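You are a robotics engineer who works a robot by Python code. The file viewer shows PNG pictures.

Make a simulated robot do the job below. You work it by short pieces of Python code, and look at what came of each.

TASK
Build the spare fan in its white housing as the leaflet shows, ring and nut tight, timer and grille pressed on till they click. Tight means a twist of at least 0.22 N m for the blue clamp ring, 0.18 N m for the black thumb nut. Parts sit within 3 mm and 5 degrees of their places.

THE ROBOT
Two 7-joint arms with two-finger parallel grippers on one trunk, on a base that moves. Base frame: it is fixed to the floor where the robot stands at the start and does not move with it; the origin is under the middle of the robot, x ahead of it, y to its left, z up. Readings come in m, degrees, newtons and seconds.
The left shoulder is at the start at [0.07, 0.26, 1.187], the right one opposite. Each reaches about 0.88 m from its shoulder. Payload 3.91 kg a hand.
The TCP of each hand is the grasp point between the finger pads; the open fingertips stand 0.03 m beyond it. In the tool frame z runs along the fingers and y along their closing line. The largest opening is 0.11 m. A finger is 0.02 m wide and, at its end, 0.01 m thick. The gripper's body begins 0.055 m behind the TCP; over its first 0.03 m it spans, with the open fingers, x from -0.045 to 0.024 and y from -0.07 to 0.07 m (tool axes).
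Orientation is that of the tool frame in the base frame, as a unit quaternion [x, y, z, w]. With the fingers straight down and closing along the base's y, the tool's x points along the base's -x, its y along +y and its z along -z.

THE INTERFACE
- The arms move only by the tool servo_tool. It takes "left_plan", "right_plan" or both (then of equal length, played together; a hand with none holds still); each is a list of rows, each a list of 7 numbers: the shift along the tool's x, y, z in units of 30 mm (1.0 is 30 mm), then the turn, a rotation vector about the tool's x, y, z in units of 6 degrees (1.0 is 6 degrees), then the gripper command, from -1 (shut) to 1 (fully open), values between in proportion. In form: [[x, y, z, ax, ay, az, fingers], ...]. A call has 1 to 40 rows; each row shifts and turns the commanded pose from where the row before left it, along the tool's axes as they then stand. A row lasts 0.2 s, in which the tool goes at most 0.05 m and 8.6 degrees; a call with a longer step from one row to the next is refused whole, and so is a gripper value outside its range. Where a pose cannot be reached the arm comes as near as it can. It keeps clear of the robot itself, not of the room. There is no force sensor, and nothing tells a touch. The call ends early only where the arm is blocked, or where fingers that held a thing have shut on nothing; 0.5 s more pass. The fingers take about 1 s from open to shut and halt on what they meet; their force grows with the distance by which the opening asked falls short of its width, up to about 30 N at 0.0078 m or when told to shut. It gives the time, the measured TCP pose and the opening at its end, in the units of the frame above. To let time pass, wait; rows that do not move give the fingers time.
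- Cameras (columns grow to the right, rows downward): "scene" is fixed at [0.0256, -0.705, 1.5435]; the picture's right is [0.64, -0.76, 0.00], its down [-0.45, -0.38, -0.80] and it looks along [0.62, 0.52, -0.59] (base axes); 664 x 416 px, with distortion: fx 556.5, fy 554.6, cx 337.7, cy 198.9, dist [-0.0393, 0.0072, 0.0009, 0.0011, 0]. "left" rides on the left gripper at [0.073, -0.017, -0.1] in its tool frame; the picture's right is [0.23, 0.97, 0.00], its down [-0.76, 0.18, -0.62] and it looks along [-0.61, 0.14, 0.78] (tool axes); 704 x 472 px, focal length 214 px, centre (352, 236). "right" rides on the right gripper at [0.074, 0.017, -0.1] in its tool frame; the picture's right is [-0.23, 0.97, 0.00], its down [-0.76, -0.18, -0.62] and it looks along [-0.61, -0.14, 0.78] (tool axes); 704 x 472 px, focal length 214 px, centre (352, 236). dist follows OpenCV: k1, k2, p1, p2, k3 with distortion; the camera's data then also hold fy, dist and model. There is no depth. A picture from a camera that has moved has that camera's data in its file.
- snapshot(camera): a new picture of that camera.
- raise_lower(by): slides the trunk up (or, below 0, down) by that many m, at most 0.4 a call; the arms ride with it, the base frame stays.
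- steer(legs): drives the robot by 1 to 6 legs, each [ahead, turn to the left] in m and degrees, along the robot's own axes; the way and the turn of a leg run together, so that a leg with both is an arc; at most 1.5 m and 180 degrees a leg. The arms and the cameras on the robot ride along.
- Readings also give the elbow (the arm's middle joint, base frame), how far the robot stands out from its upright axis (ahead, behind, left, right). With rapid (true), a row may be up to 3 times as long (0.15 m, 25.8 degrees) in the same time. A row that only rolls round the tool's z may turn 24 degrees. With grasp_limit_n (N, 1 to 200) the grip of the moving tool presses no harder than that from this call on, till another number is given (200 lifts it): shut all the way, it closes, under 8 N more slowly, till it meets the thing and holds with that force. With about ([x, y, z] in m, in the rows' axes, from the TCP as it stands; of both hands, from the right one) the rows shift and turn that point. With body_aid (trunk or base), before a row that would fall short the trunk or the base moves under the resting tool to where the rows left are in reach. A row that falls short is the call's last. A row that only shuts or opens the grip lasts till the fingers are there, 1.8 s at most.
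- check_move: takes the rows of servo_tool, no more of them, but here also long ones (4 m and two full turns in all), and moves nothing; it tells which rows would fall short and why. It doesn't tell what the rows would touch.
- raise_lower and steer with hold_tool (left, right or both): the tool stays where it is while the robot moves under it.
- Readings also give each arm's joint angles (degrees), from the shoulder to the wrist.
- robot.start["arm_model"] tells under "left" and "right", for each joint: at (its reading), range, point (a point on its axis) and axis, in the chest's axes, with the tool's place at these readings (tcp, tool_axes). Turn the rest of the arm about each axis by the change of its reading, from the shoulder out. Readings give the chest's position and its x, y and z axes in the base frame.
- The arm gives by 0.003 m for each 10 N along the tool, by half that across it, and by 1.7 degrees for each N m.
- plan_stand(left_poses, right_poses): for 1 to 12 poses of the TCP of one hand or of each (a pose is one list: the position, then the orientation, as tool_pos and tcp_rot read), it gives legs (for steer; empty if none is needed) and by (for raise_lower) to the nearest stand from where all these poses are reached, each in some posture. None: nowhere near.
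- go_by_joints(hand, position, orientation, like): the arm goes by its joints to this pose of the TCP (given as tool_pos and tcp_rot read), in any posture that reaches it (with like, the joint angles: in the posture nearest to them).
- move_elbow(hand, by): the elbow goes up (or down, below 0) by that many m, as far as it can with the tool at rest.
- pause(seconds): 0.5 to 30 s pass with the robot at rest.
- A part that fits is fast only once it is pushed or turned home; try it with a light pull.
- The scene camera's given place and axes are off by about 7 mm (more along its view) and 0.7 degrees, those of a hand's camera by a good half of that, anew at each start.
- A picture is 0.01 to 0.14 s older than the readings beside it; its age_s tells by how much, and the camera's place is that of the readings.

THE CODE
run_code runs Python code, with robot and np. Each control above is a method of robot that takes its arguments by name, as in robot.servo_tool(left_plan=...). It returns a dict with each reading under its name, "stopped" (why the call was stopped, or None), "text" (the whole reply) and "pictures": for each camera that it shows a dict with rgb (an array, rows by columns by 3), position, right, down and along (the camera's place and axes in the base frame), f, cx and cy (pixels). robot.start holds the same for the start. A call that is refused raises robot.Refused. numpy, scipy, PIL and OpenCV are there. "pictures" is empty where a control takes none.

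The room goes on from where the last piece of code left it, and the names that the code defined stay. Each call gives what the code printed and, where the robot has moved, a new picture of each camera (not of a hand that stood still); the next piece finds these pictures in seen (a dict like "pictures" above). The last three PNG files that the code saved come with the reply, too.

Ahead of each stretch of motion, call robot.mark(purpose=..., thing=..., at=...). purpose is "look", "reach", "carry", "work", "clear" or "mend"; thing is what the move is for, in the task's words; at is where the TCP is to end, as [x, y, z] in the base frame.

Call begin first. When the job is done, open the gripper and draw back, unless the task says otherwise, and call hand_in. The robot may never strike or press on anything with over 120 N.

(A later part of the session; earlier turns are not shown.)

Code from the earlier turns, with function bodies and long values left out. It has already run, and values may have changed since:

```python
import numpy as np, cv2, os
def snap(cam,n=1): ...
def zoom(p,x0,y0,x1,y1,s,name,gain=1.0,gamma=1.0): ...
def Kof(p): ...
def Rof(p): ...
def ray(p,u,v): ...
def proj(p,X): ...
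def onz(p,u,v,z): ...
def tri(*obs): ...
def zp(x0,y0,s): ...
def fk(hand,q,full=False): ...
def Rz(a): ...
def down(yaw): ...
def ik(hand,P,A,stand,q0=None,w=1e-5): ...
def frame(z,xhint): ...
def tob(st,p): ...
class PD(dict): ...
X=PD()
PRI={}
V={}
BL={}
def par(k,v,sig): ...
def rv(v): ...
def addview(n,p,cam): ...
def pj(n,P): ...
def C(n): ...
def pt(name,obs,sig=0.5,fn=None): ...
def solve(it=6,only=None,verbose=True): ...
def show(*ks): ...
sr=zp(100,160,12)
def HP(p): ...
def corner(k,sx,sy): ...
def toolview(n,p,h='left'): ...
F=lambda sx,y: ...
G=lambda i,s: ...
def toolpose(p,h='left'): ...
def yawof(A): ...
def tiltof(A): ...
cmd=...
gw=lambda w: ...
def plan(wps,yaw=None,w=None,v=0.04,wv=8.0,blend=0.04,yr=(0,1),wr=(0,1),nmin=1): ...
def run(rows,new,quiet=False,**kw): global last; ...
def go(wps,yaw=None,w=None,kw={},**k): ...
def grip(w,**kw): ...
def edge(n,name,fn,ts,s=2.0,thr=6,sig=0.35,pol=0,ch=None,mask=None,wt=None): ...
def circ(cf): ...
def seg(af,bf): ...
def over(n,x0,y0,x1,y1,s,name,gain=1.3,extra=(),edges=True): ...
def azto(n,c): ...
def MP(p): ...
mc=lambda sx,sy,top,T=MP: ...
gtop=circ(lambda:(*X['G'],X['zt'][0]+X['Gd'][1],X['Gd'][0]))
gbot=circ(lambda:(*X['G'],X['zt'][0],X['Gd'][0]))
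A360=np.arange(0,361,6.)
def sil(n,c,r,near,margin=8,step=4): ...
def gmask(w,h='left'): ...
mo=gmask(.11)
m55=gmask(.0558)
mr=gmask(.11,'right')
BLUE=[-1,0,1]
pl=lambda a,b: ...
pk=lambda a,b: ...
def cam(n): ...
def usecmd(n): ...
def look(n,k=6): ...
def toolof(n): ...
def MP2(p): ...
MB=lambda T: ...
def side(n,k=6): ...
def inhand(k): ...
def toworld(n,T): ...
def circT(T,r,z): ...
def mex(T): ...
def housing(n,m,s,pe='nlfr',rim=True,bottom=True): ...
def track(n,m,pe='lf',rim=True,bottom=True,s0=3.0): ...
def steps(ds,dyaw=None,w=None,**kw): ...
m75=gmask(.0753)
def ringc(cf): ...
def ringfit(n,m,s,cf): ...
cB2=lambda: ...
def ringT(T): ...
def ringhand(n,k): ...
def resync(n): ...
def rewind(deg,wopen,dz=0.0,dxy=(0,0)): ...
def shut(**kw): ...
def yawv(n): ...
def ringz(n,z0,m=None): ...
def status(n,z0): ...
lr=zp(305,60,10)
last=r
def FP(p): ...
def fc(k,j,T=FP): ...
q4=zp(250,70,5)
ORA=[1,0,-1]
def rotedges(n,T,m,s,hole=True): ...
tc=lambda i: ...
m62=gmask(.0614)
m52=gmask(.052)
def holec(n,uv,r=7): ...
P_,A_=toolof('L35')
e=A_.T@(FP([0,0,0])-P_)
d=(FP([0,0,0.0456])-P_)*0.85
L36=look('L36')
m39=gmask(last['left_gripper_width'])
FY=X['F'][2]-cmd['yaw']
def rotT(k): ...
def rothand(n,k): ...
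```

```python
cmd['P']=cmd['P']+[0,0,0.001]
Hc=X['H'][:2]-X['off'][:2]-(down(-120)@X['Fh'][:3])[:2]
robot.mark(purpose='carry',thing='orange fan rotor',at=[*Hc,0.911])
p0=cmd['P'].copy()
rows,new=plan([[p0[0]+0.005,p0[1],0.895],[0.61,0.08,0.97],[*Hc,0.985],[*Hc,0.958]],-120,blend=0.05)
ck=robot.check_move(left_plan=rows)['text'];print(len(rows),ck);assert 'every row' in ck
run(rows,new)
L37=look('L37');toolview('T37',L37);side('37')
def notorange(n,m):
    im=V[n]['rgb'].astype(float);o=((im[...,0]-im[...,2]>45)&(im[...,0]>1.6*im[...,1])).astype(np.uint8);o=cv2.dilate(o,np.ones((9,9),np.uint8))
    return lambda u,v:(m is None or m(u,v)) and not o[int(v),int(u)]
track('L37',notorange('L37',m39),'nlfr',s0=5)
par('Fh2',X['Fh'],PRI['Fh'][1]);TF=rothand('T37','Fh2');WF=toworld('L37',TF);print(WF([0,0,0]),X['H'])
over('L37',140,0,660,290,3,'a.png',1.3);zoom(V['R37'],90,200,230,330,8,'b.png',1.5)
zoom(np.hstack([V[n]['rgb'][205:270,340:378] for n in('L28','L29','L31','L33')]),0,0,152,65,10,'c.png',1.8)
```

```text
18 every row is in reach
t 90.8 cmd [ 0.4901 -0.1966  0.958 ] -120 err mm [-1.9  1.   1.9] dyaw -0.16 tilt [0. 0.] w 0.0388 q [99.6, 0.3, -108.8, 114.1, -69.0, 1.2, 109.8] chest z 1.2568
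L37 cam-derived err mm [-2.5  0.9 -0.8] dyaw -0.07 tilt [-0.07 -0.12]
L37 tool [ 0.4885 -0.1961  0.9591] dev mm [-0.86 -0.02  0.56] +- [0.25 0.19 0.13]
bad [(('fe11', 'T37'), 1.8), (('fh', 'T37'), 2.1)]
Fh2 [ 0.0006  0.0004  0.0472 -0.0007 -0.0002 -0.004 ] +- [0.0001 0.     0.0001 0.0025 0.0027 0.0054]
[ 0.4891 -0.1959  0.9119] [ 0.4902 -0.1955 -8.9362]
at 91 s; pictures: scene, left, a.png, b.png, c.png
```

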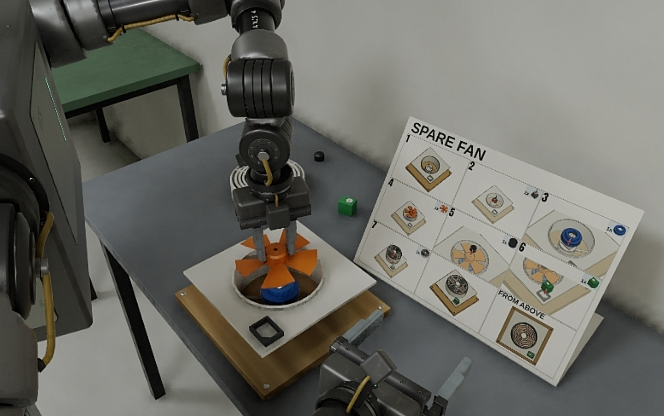

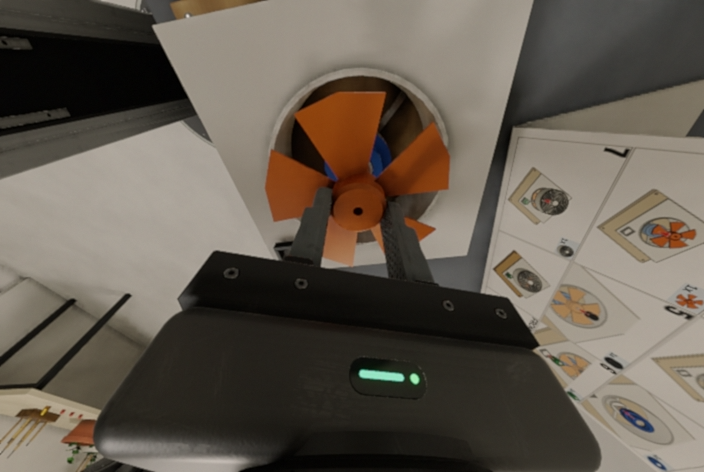

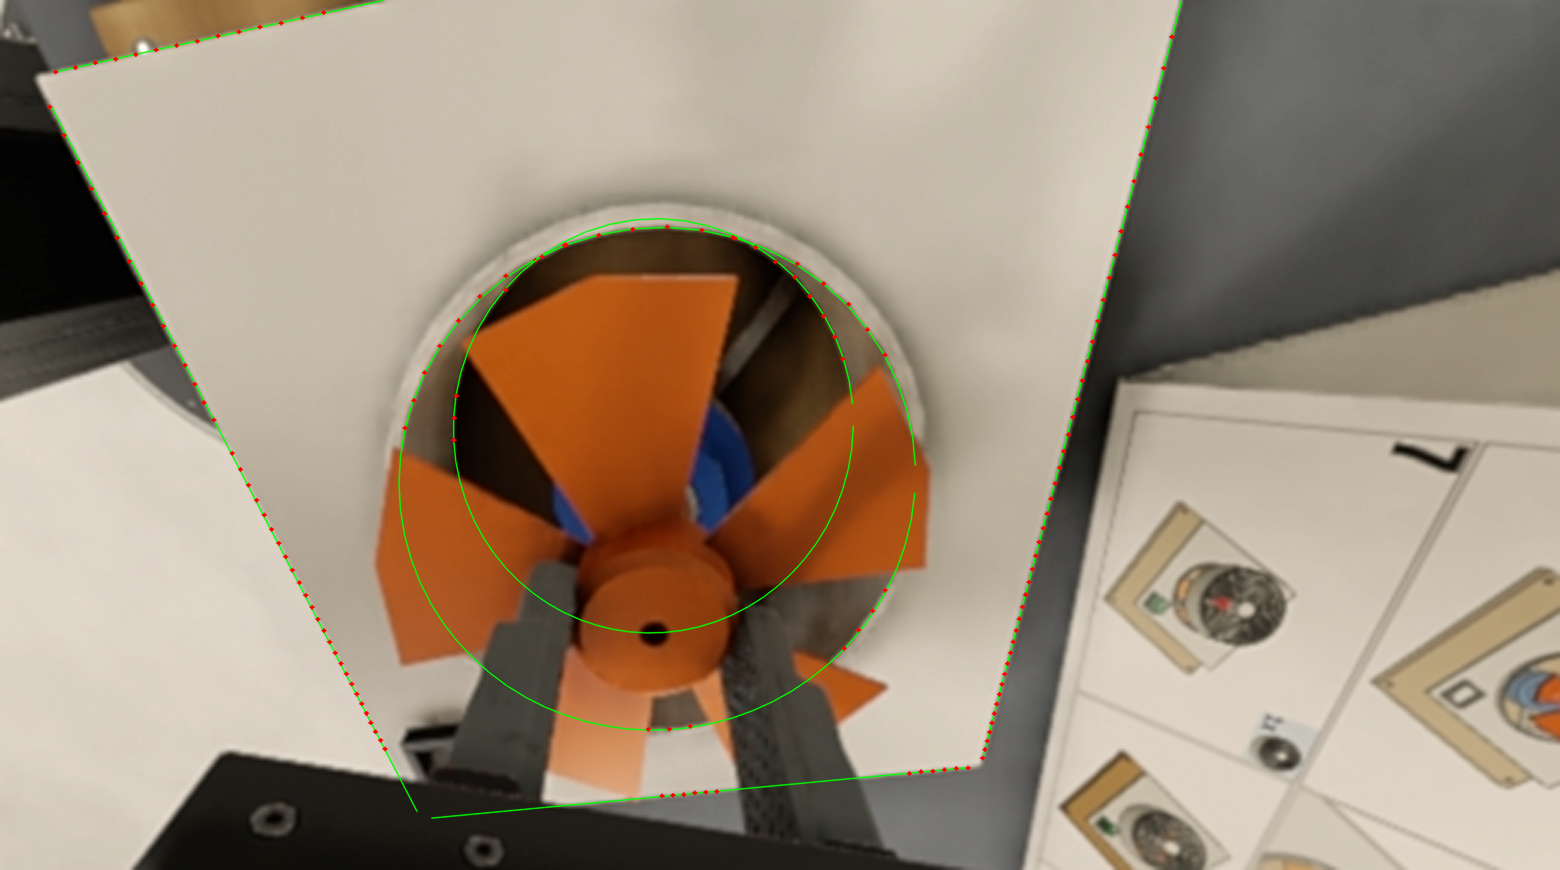

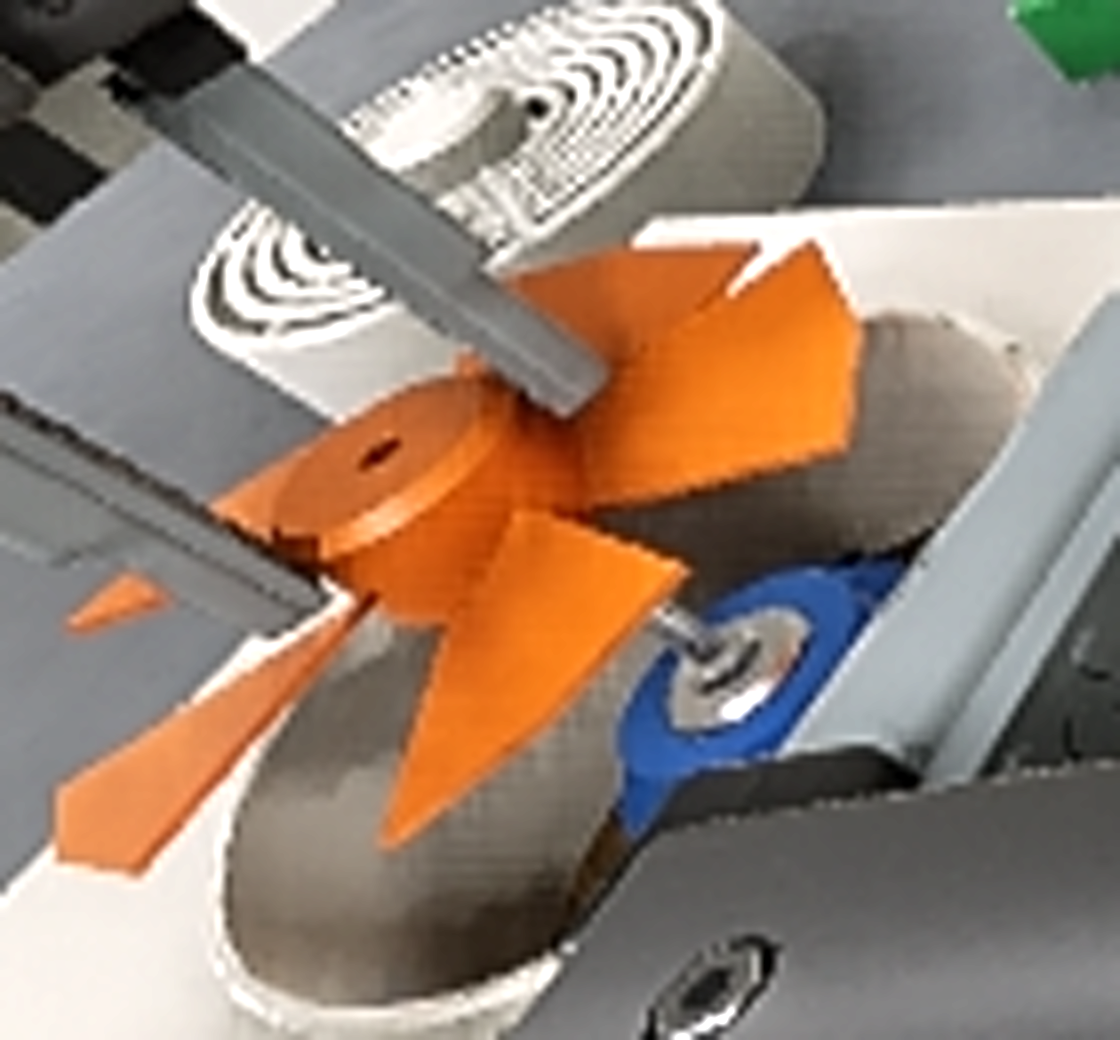

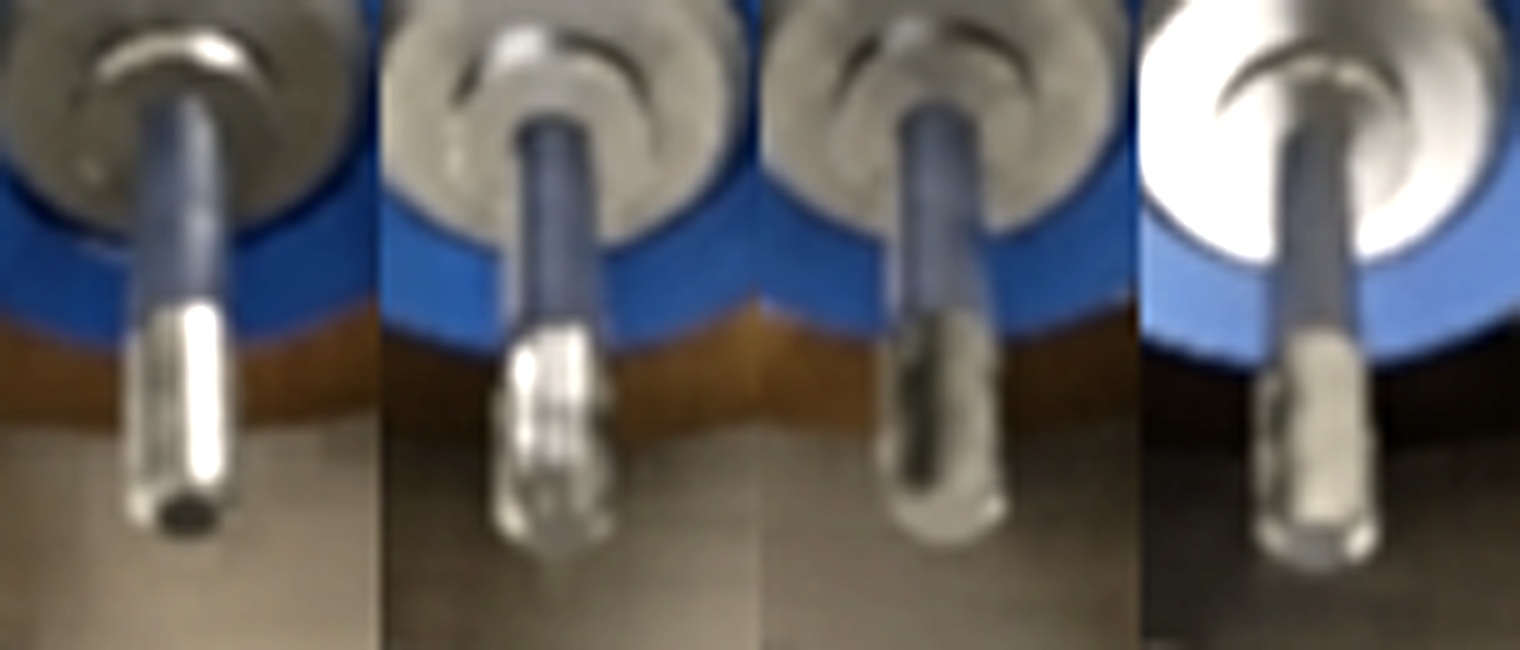

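```python
tz=zp(340,205,10)
pt('tip',{'L28':tz(187,516),'L29':tz(173,533),'L31':tz(185,522),'L33':tz(179,547)},0.4)
def sidehous(n,extra=None):
    m=notorange(n,mr if n[0]=='R' else None)
    if extra: m0=m;m=lambda u,v:m0(u,v) and extra(u,v)
    for s in(3,1.5):
        housing(n,m,s,'lf',bottom=False)
        if n[0]=='R':
            edge(n,'gbot',gbot,sil(n,X['G'],.084,True),s,mask=m) if GON else None
            solve(3,only=['v_'+n],verbose=False)
GON=True
sidehous('R37');sidehous('S37')
ra=zp(90,200,8)
pt('fhole',{'R37':ra(378,455),'S37':holec('S37',pj('S37',WF([0,0,X['Fd'][4]]))[0],4)},0.3,lambda:WF([0,0,X['Fd'][4]]))
par('bzf',0.8323,0.01);cbf=ringc(lambda:np.r_[X['H'][:2],X['bzf']])
for s in(2,1.2):
    rotedges('R37',WF,mr,s,False);rotedges('S37',WF,None,s,False)
    edge('R37','bhole',cbf['bhole'],np.arange(0,360,15),s,ch=BLUE);edge('L33','bhole',cbf['bhole'],np.arange(0,360,15),s,ch=BLUE)
    solve(3,only=['tip','v_R37','v_L37','Fh2','bzf','Fd','F','Fh','v_L34','v_L35'],verbose=s==1.2)
show('tip','H','Fh2','Fd','v_R37','bzf');print(WF([0,0,0]))
over('R37',90,200,230,330,8,'a.png',1.5);over('S37',225,225,335,320,10,'b.png',1.3)
```

```text
bad [(('fe2-1', 'T37'), 2.2), (('fe21', 'T37'), 1.8), (('pel', 'R37'), 1.7), (('gbot', 'R37'), 1.8), (('fe11', 'R37'), 1.9)]
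tip [ 0.4902 -0.196   0.9048] +- [0.0001 0.0001 0.0002]
H [ 0.4902 -0.1955 -8.9362] +- [0.0002 0.0002 0.0409]
Fh2 [ 0.0011  0.0002  0.0468  0.0066  0.0121 -0.0013] +- [0.0001 0.     0.0002 0.0016 0.0017 0.0049]
Fd [ 0.0692 23.3381  0.0023  0.0122  0.0241  0.003   0.0195  0.0235] +- [0.     0.1471 0.0002 0.0002 0.0002 0.     0.01   0.01  ]
v_R37 [-0.0003  0.0003 -0.0034 -0.0017  0.0021 -0.0005] +- [0.0004 0.0005 0.0004 0.0007 0.0008 0.0009]
bzf [0.8321] +- [0.0002]
[ 0.4888 -0.1952  0.9125]
at 91 s; pictures: a.png, b.png
```

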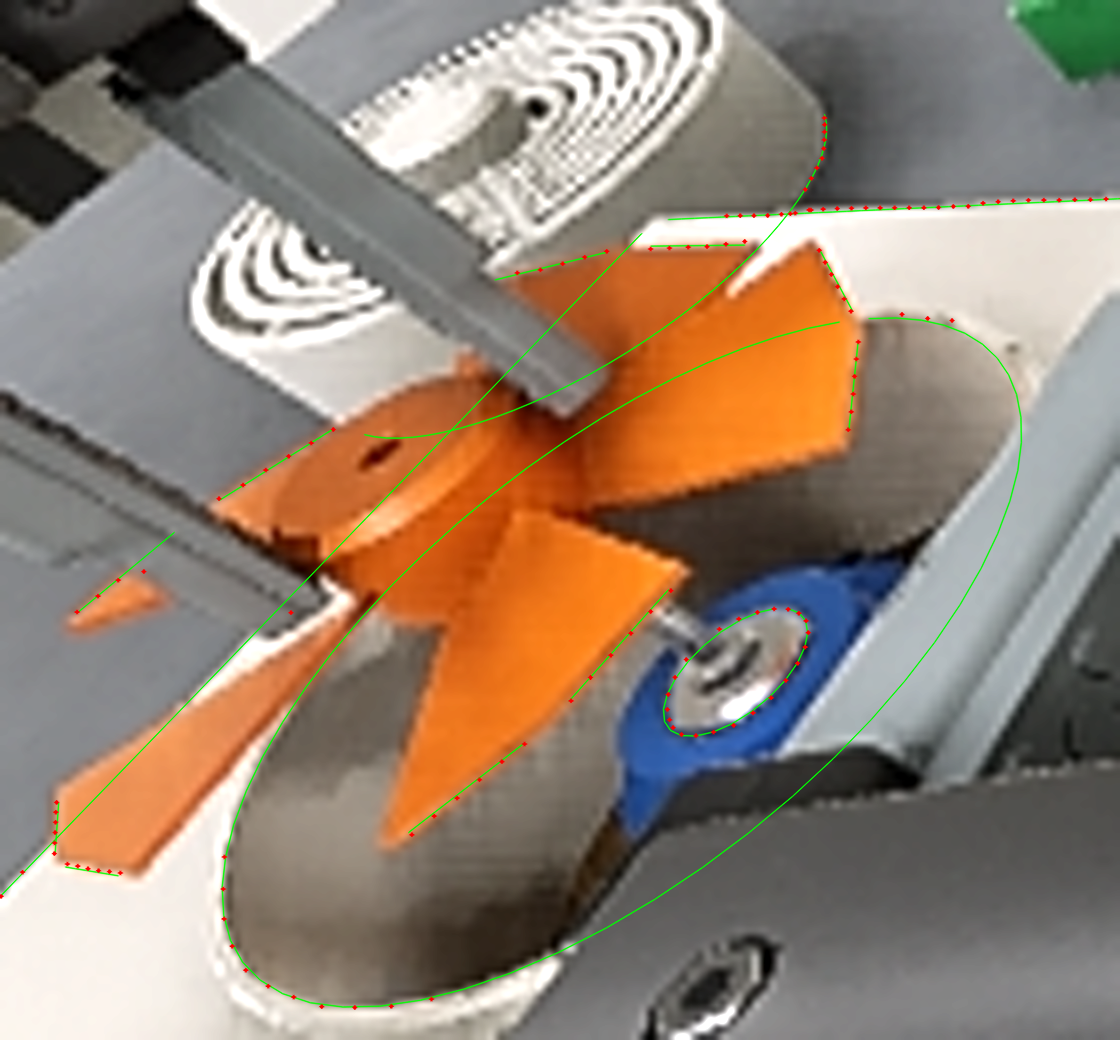

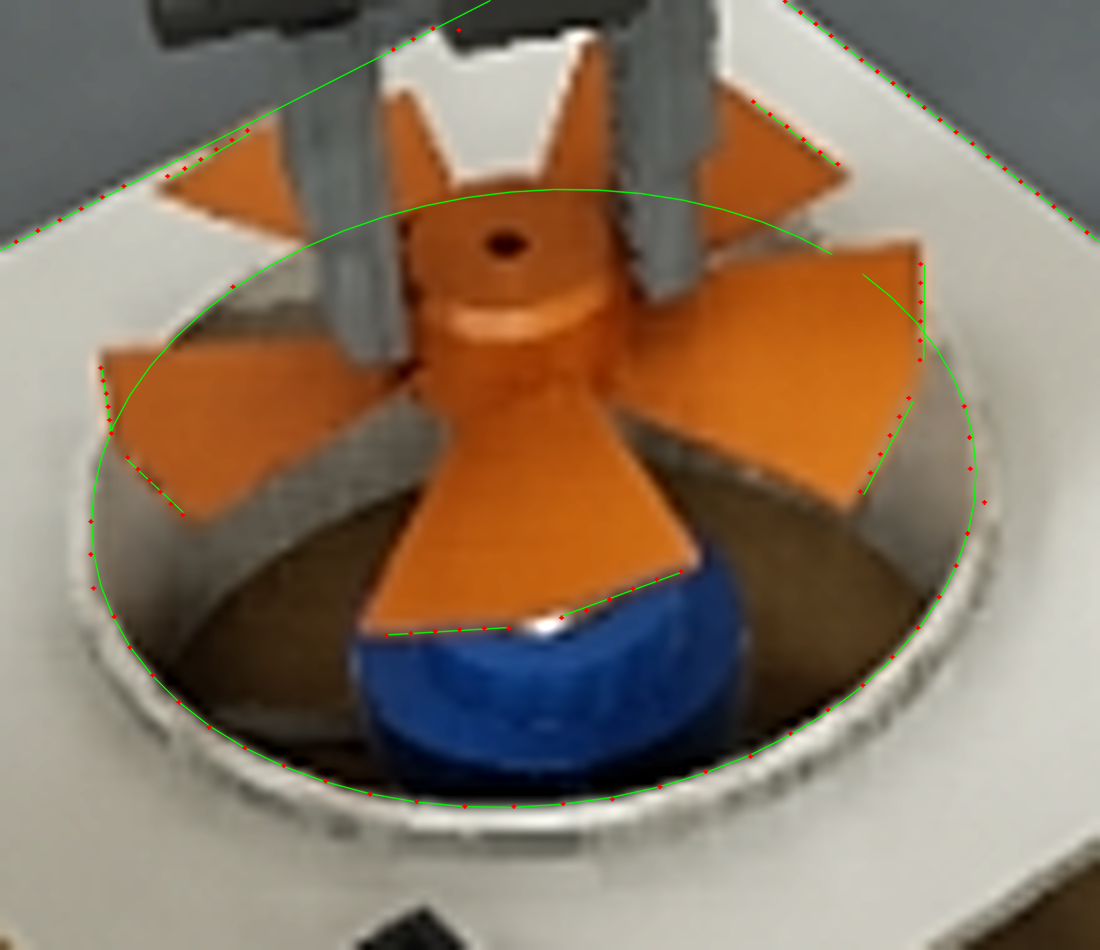

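```python
resync('L37')
steps([[0.0006,-0.0003,-0.0015],[0.0005,-0.0002,-0.0025],[0,0,-0.0015]])
L38=look('L38');track('L38',notorange('L38',m39),'nlfr',s0=4);WF8=toworld('L38',TF);print(WF8([0,0,0])-X['tip'])
```

```text
t 91.7 cmd [ 0.4898 -0.197   0.9533] -120 err mm [-0.8  0.3  1. ] dyaw -0.16 tilt [0. 0.] w 0.0388 q [98.9, 0.2, -109.3, 113.7, -68.9, 0.6, 109.4] chest z 1.2568
L38 cam-derived err mm [-1.4  0.3 -1.8] dyaw -0.08 tilt [ 0.12 -0.08]
L38 tool [ 0.4885 -0.1962  0.9531] dev mm [-0.31  0.3  -0.75] +- [0.24 0.18 0.12]
[-0.001   0.0005  0.0015]
at 92 s; pictures: scene, left
```

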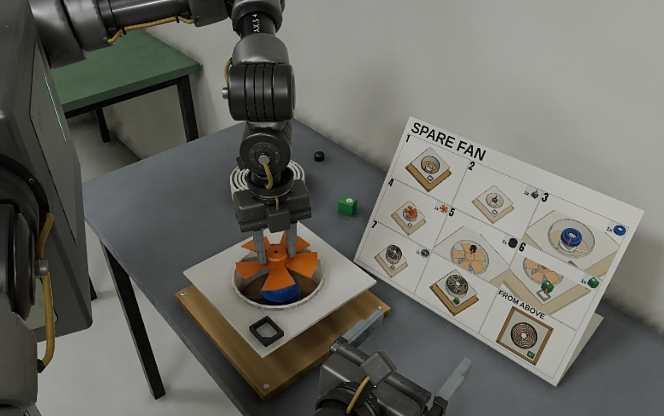

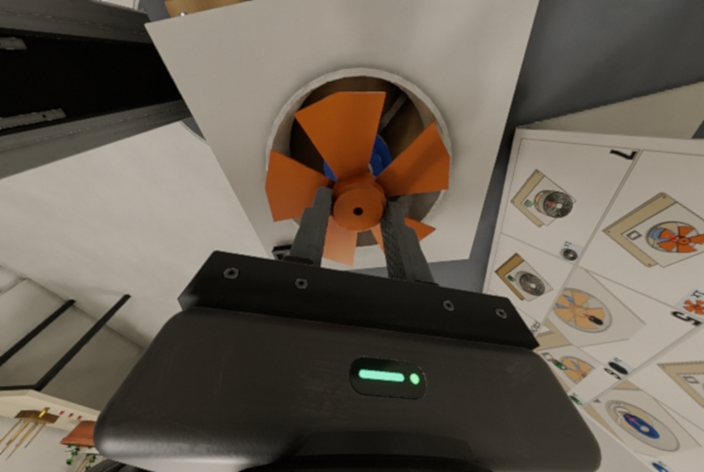

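```python
resync('L38')
steps([[0.0008,-0.0004,-0.0002],[0,0,-0.001],[0,0,-0.002],[0,0,-0.002]])
L39=look('L39');toolview('T39',L39);track('L39',notorange('L39',m39),'nlfr',s0=4);print(toworld('L39',TF)([0,0,0])-X['tip'])
print([np.round(holec(n,holec(n,(358,211.5))),2) for n in('L37','L38','L39')])
```

```text
t 92.8 cmd [ 0.4903 -0.1971  0.9473] -120 err mm [-1.3  0.1  1.5] dyaw -0.16 tilt [0. 0.] w 0.0388 q [98.3, 0.1, -109.7, 113.0, -68.7, 0.1, 108.8] chest z 1.2568
L39 cam-derived err mm [-0.   0.5 -0.3] dyaw -0.1 tilt [-0.05 -0.14]
L39 tool [ 0.4898 -0.197   0.9482] dev mm [ 0.33 -0.42  0.26] +- [0.24 0.18 0.12]
[ 0.0002 -0.0004 -0.0035]
[array([357.62, 210.9 ]), array([357.62, 210.92]), array([357.63, 210.92])]
at 93 s; pictures: scene, left
```

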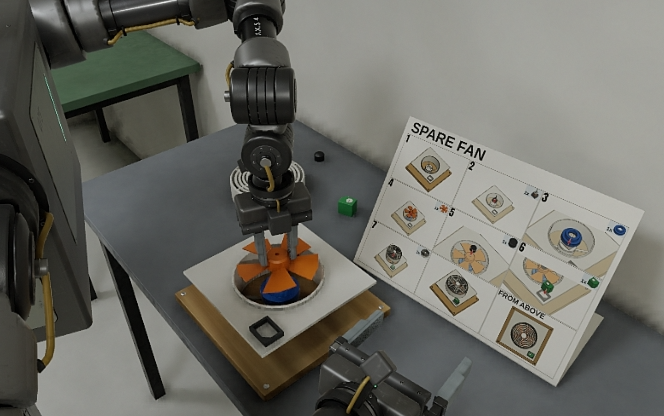

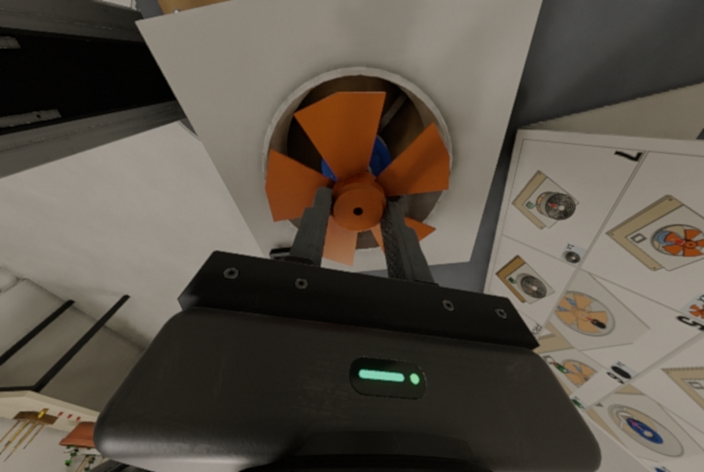

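```python
resync('L39')
go([cmd['P']+[-0.0001,0.0002,-0.0365]],v=0.007)
L40=look('L40');toolview('T40',L40);track('L40',notorange('L40',m39),'nlfr',s0=4);print(toworld('L40',TF)([0,0,0]));side('40')
zoom(np.hstack([V[n]['rgb'][140:270,300:420] for n in('L39','L40')]),0,0,240,130,6,'a.png',1.6);zoom(V['R40'],90,200,230,330,7,'b.png',1.5)
```

```text
t 94.7 cmd [ 0.4905 -0.1973  0.9111] -120 err mm [-1.8 -0.8  2.7] dyaw 0.0 tilt [ 0.16 -0.04] w 0.0388 q [94.1, -0.6, -112.3, 110.5, -67.7, -4.0, 106.8] chest z 1.256
L40 cam-derived err mm [-0.1 -0.9  1.6] dyaw -0.02 tilt [ 0.24 -0.14]
L40 tool [ 0.4896 -0.1971  0.9132] dev mm [ 0.11 -0.32  1.48] +- [0.18 0.15 0.08]
[ 0.4903 -0.1964  0.8664]
at 95 s; pictures: scene, left, a.png, b.png
```

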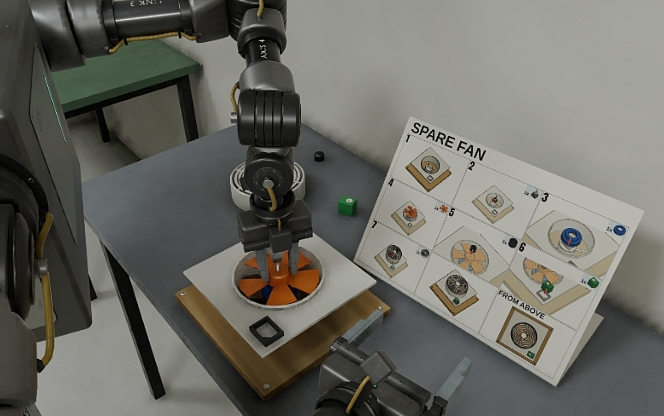

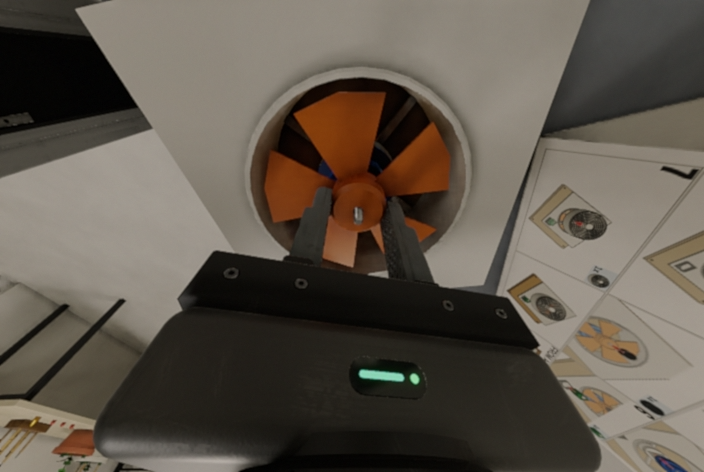

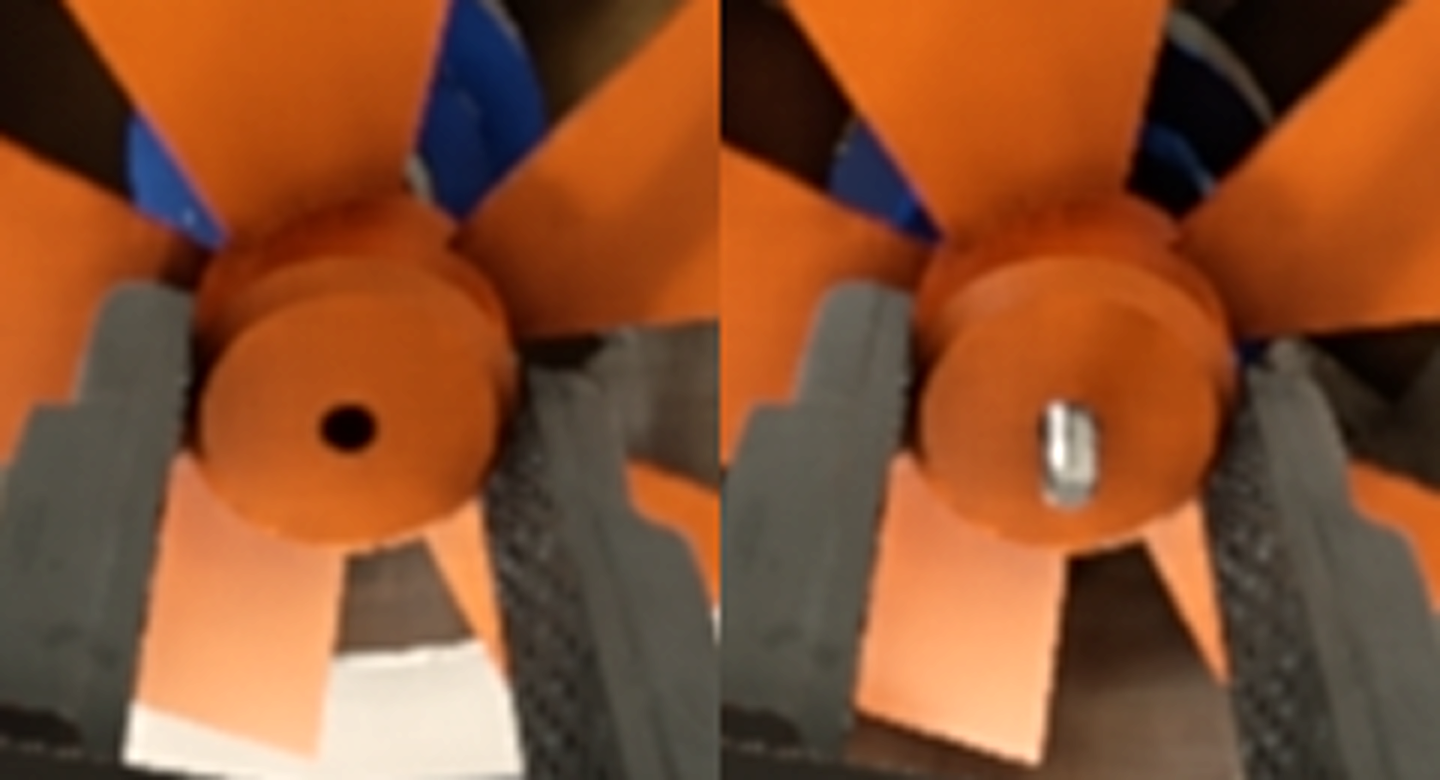

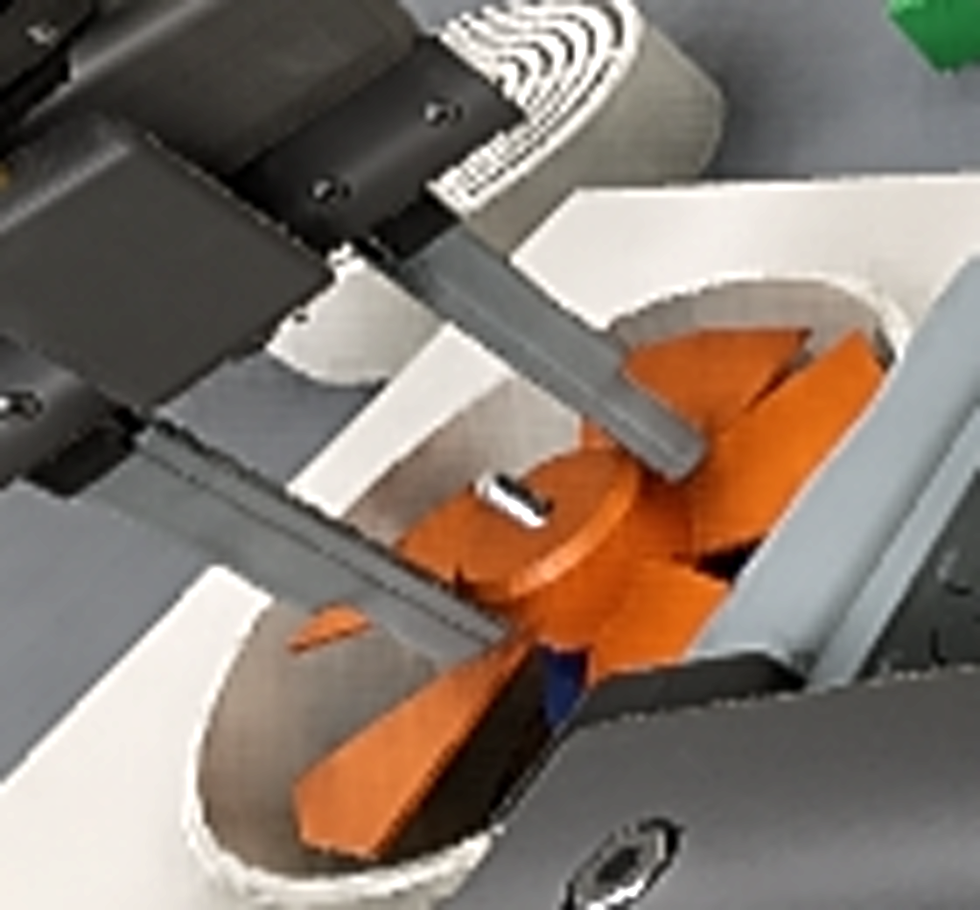

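```python
robot.mark(purpose='clear',thing='orange fan rotor',at=[*cmd['P'][:2],0.965])
steps([[0,0,0],[0,0,0.001]],w=0.052)
L41=look('L41');track('L41',notorange('L41',m52),'nlfr',s0=4);resync('L41')
Nc=X['nutc'][:2]-X['off'][:2]
robot.mark(purpose='reach',thing='black thumb nut',at=[*Nc,0.832])
rows,new=plan([[*cmd['P'][:2],0.975],[*Nc,0.935],[*Nc,0.858]],-75,0.045,blend=0.04,yr=(0.15,0.9),wr=(0.3,0.6))
ck=robot.check_move(left_plan=rows)['text'];print(len(rows),ck);assert 'every row' in ck
run(rows,new)
L42=look('L42');side('42')
zoom(L42,320,150,395,220,14,'a.png',2.0);zoom(V['S42'],300,140,340,175,20,'b.png',2.0);zoom(V['R42'],90,200,230,330,7,'c.png',1.5)
```

```text
t 95.8 cmd [ 0.4905 -0.1973  0.9121] -120 err mm [-1.3  0.8  0.8] dyaw 0.0 tilt [ 0.16 -0.04] w 0.0516 q [94.0, -0.5, -112.4, 110.6, -67.7, -4.1, 106.9] chest z 1.2558
L41 cam-derived err mm [-1.1  1.7 -0.5] dyaw 0.05 tilt [ 0.18 -0.09]
L41 tool [ 0.4891 -0.1967  0.9118] dev mm [-0.39  0.14 -0.89] +- [0.18 0.15 0.08]
18 every row is in reach
t 99.8 cmd [0.9058 0.0793 0.858 ] -75 err mm [-0.2 -0.   2.9] dyaw -0.14 tilt [-0.07 -0.09] w 0.0446 q [85.7, 28.8, -126.0, 40.3, -60.2, 25.4, 61.9] chest z 1.2555
L42 cam-derived err mm [ 1.5 -0.5  1.1] dyaw -0.01 tilt [-0.04 -0.17]
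at 100 s; pictures: scene, left, a.png, b.png, c.png
```

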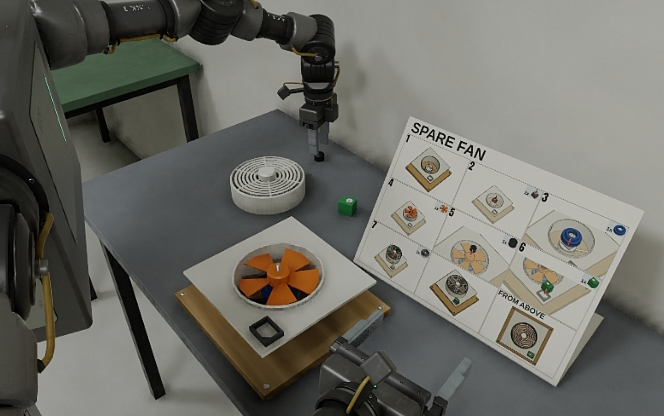

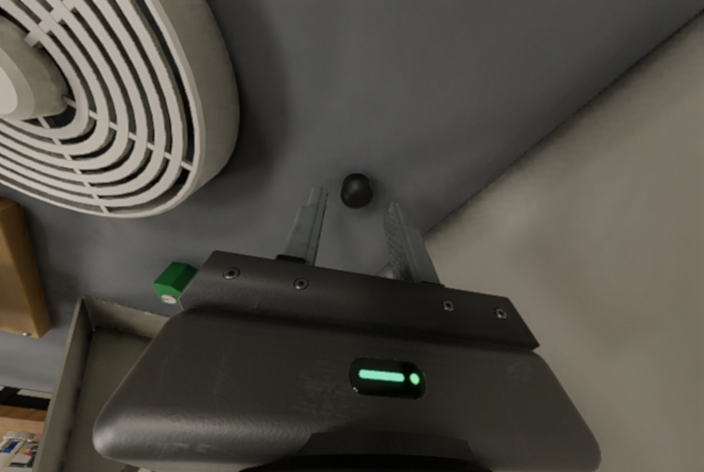

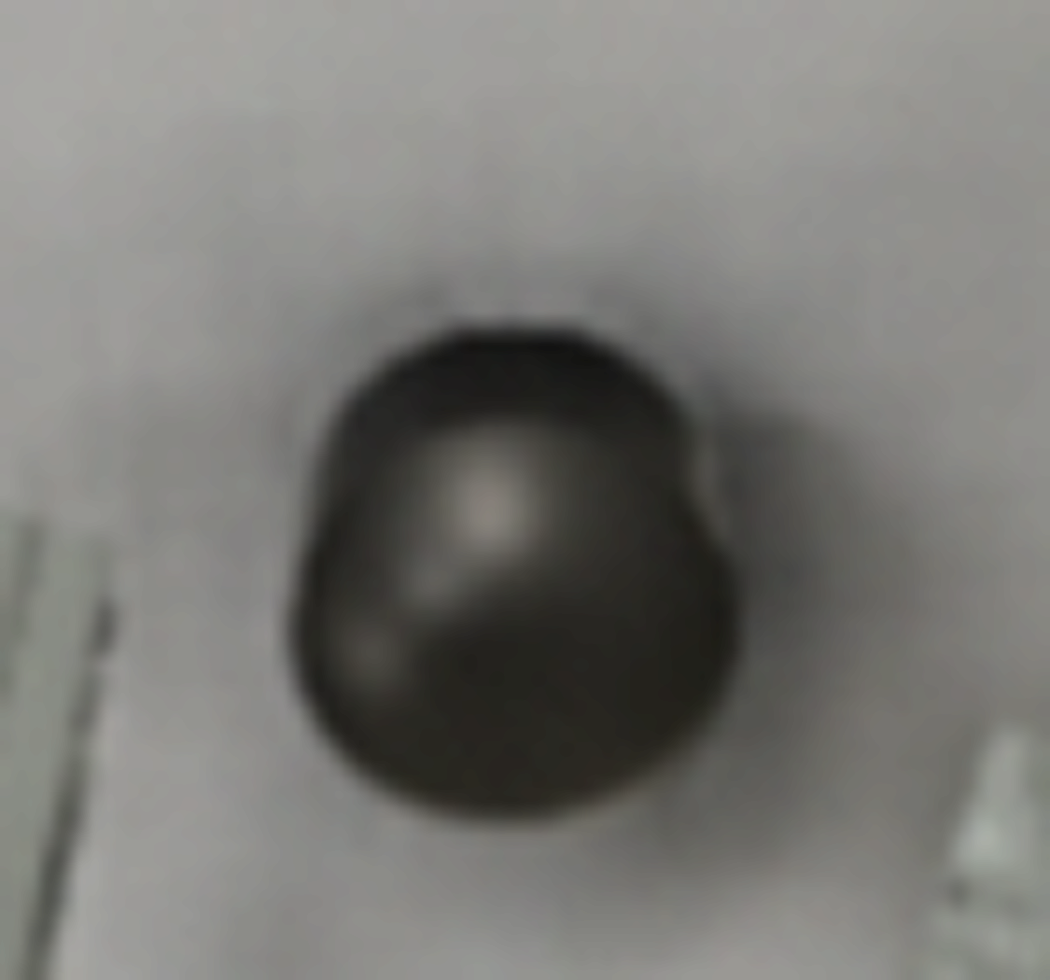

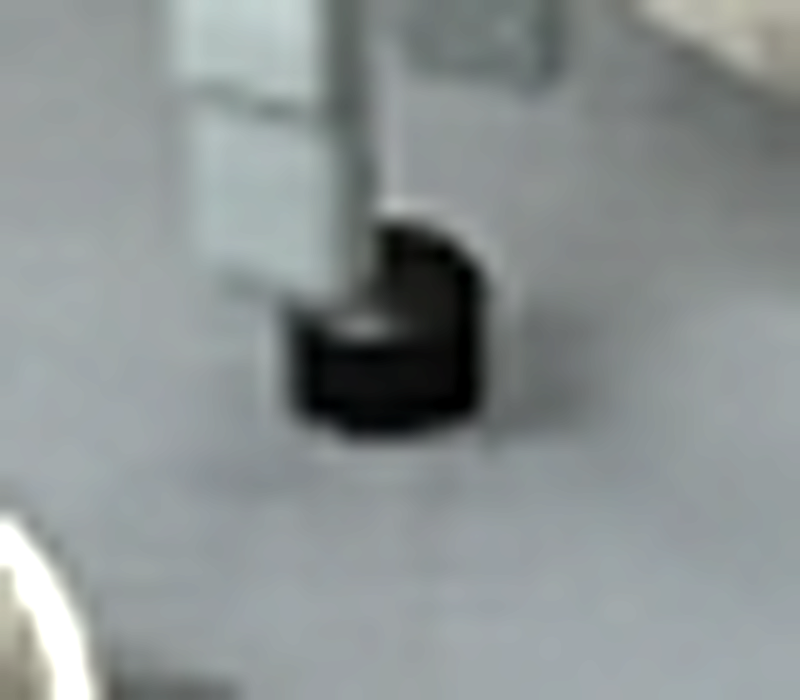

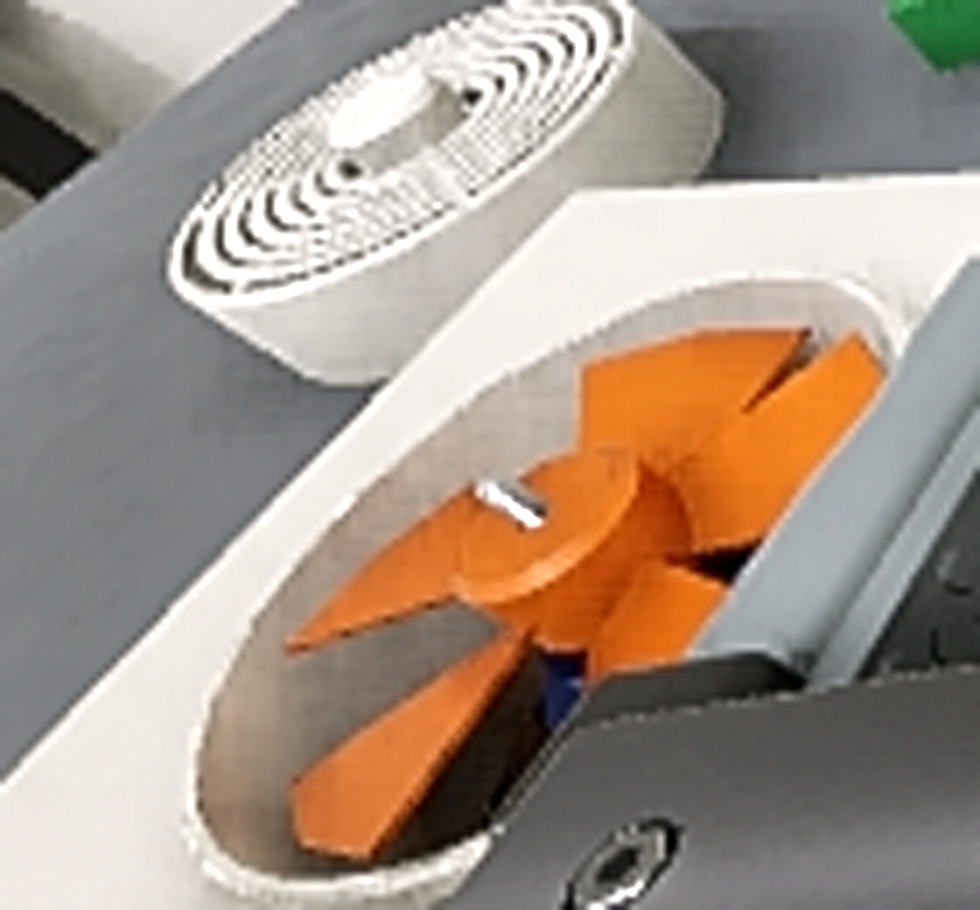

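```python
for b in[b for b in BL if b[0]=='nutc']: del BL[b]
PRI['v_L42'][1][:3]=0.002;X['v_L42'][:3]=[0.001,-0.0005,0.0014];m45=gmask(.0446)
par('N',X['nutc'][:2],1);par('Nd',[0.012,0.014],0.01)
def NP(p): return np.array(p,float)+np.r_[X['N'],X['zt']]
def nutedges(n,T,m,s,top=True,bot=True):
    c=T([0,0,0]);tool=n[0]=='T'
    for nm,z,near,on in(('nb',lambda:0,True,bot),('nt',lambda:X['Nd'][1],False,top)):
        if not on: continue
        ts=sil(n,c,.012,near,margin=15,step=8)
        if tool: ts=180-ts
        edge(n,nm,circT(T,lambda:X['Nd'][0],z),ts,s,mask=m,thr=3,sig=.3,wt=(12 if n[0] in'LT' else 4))
for it,s in enumerate((3,2,1.2)):
    n='L42';edge(n,'gbot',gbot,sil(n,X['G'],.084,True),s,mask=m45);edge(n,'gtop',gtop,sil(n,X['G'],.084,False),s,mask=m45)
    nutedges('L42',NP,m45,s);nutedges('L2',NP,mo,1.5);nutedges('S',NP,None,1.5,top=False);nutedges('R2',NP,None,1.5,top=False)
    solve(3,only=['N','Nd','v_L42'],verbose=it==2)
show('N','Nd','v_L42');P_,A_=toolof('L42');print(NP([0,0,0])-P_)
NX=lambda T:[circT(T,lambda:X['Nd'][0],z)(A360) for z in(lambda:0,lambda:X['Nd'][1])]
over('L42',320,150,395,220,10,'a.png',2.0,extra=NX(NP));over('S',305,143,335,170,20,'b.png',2.0,extra=NX(NP));over('R2',165,158,193,183,20,'c.png',2.0,extra=NX(NP))
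```

```text
bad []
N [0.9054 0.0795] +- [0.0002 0.0002]
Nd [0.0124 0.0149] +- [0.0002 0.0006]
v_L42 [ 0.0009  0.0001  0.0025 -0.0002  0.0006  0.0001] +- [0.0002 0.0003 0.0003 0.001  0.0009 0.0009]
[-0.0005 -0.0004 -0.0634]
at 100 s; pictures: a.png, b.png, c.png
```

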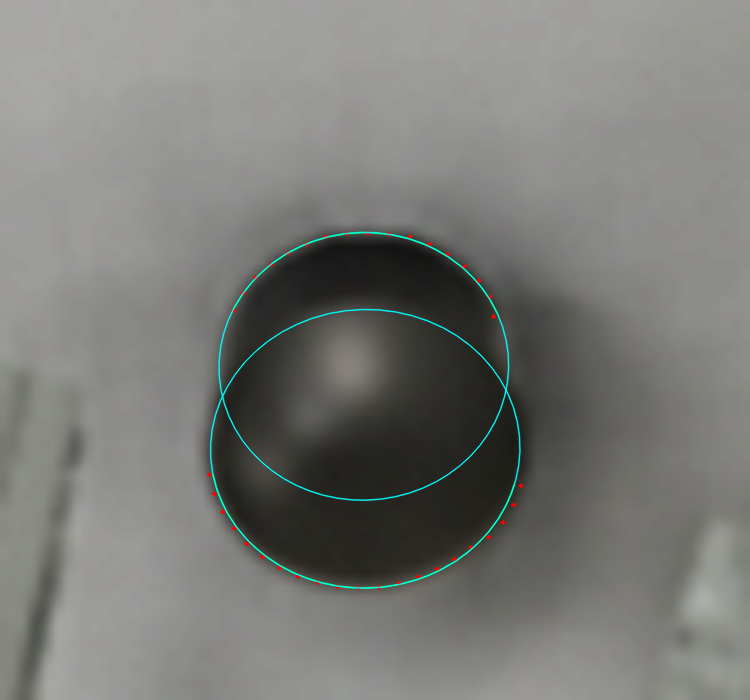

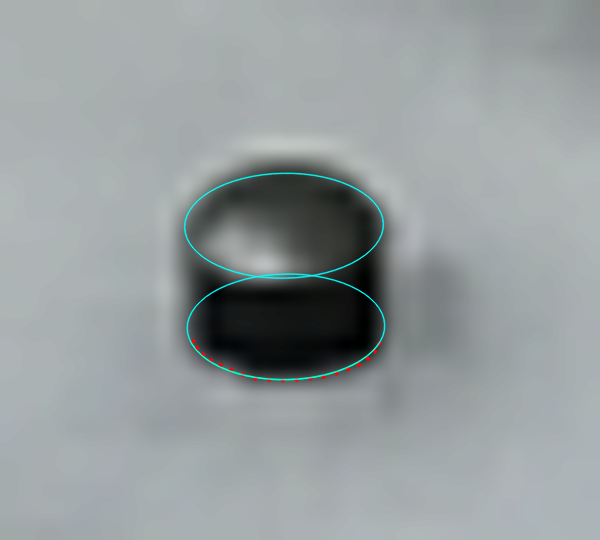

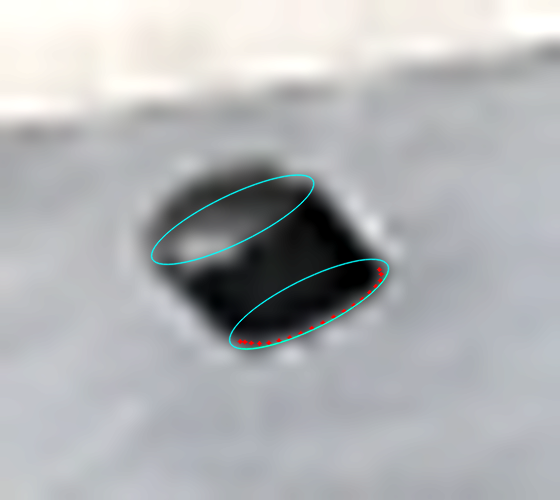

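```python
resync('L42');d=NP([0,0,0.0353])-P_
go([cmd['P']+d],w=0.038,v=0.014)
L43=look('L43');PRI['v_L43'][1][:3]=0.002;m38=gmask(.038)
for s in(3,2,1.2):
    n='L43';edge(n,'gbot',gbot,sil(n,X['G'],.084,True),s,mask=m38);edge(n,'gtop',gtop,sil(n,X['G'],.084,False),s,mask=m38);nutedges(n,NP,m38,s)
    solve(3,only=['N','Nd','v_L42','v_L43'],verbose=s==1.2)
P_,A_=toolof('L43');e=A_.T@(NP([0,0,0])-P_);print('nut bottom in tool',e);show('N','Nd','v_L43')
over('L43',320,165,395,240,10,'a.png',2.0,extra=NX(NP))
if np.abs(e[:2]).max()<0.0007 and 0.0338<e[2]<0.037:
    resync('L43');shut();L44=look('L44');zoom(L44,320,165,395,240,10,'b.png',2.0)
```

```text
t 100.9 cmd [0.9062 0.0791 0.8325] -75 err mm [-0.6 -1.1 -0.5] dyaw -0.14 tilt [-0.07 -0.09] w 0.0389 q [81.7, 26.5, -126.9, 35.0, -57.6, 27.2, 61.4] chest z 1.2555
L43 cam-derived err mm [-0.5 -1.6 -2.2] dyaw -0.07 tilt [-0.12 -0.16]
bad []
nut bottom in tool [0.001  0.0002 0.0352]
N [0.9056 0.0795] +- [0.0001 0.0001]
Nd [0.0126 0.0144] +- [0.0001 0.0004]
v_L43 [ 0.0003 -0.0009 -0.0001 -0.0001  0.0003 -0.0002] +- [0.0002 0.0002 0.0002 0.0009 0.0009 0.0008]
at 101 s; pictures: scene, left, a.png
```

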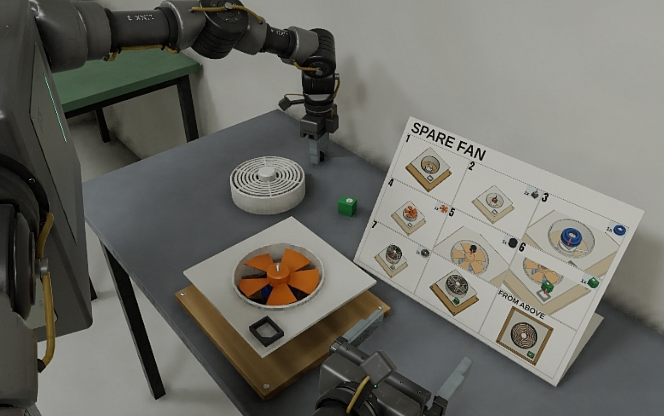

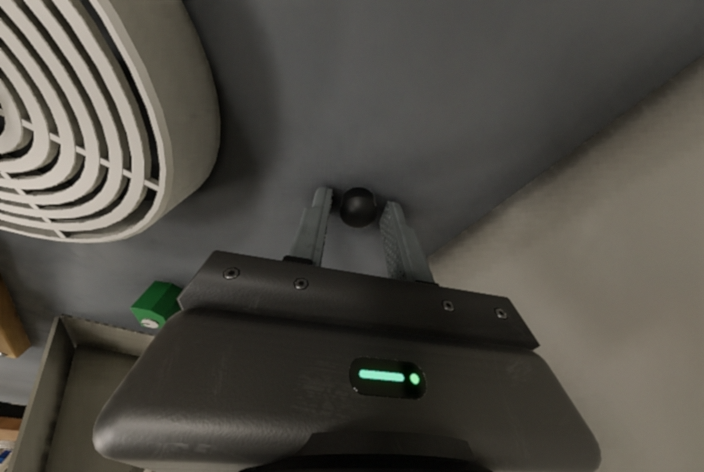

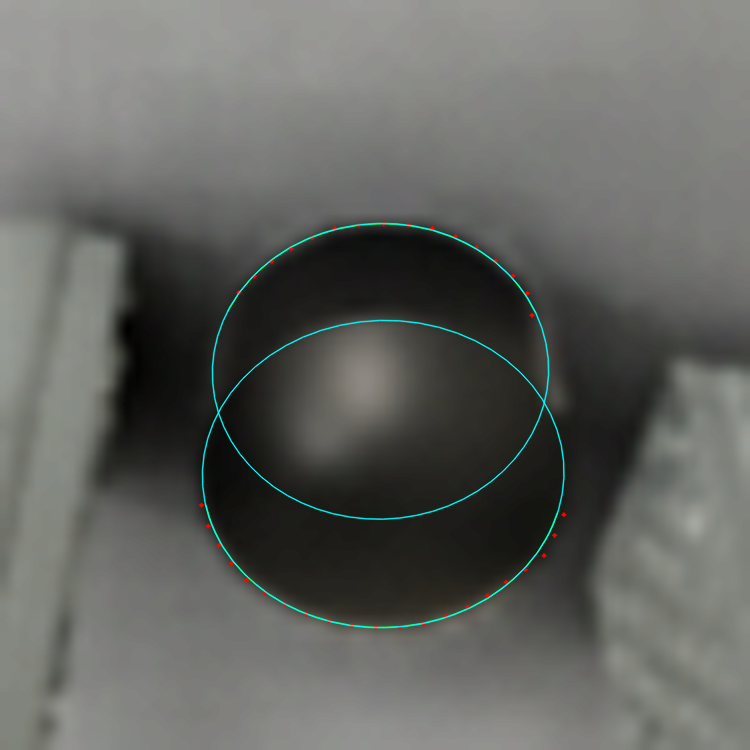

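```python
resync('L43');d=A_@np.array([0.0009,0.0001,0])
steps([d*.7,d*.3],w=0.033)
shut();L44=look('L44');toolview('T44',L44);PRI['v_L44'][1][:3]=0.002;m25=gmask(last['left_gripper_width'])
for s in(3,2,1.2):
    n='L44';edge(n,'gbot',gbot,sil(n,X['G'],.084,True),s,mask=m25);edge(n,'gtop',gtop,sil(n,X['G'],.084,False),s,mask=m25);solve(3,only=['v_L44'],verbose=False)
P_,A_=toolof('L44');e=A_.T@(NP([0,0,0])-P_);print('expected',e)
par('Nh',[*e,0,0,0],[.003,.003,.0003,1e-4,1e-4,1e-4]);TN=inhand('Nh')
mN=lambda u,v:343<u<373
for s in(3,2,1.2): nutedges('T44',TN,mN,s);solve(3,only=['Nh'],verbose=s==1.2)
show('Nh');over('T44',320,165,395,240,10,'a.png',2.0,extra=NX(TN))
```

```text
t 101.7 cmd [0.9063 0.0791 0.8323] -75 err mm [-2.9 -0.2  0.6] dyaw -0.14 tilt [-0.07 -0.09] w 0.0327 q [81.8, 26.7, -126.7, 35.4, -57.6, 26.9, 61.4] chest z 1.2555
t 102.7 cmd [0.9063 0.0791 0.8323] -75 err mm [-1.4 -0.5 -0.1] dyaw -0.14 tilt [-0.07 -0.09] w 0.0248 q [81.7, 26.5, -126.9, 34.9, -57.6, 27.3, 61.3] chest z 1.2555
L44 cam-derived err mm [-1.3  0.3 -1.8] dyaw -0.03 tilt [-0.04 -0.11]
expected [-0.0001 -0.0001  0.0346]
bad []
Nh [-0.0006  0.0004  0.0344  0.      0.     -0.    ] +- [0.0002 0.0001 0.0002 0.0001 0.0001 0.0001]
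at 103 s; pictures: scene, left, a.png
```

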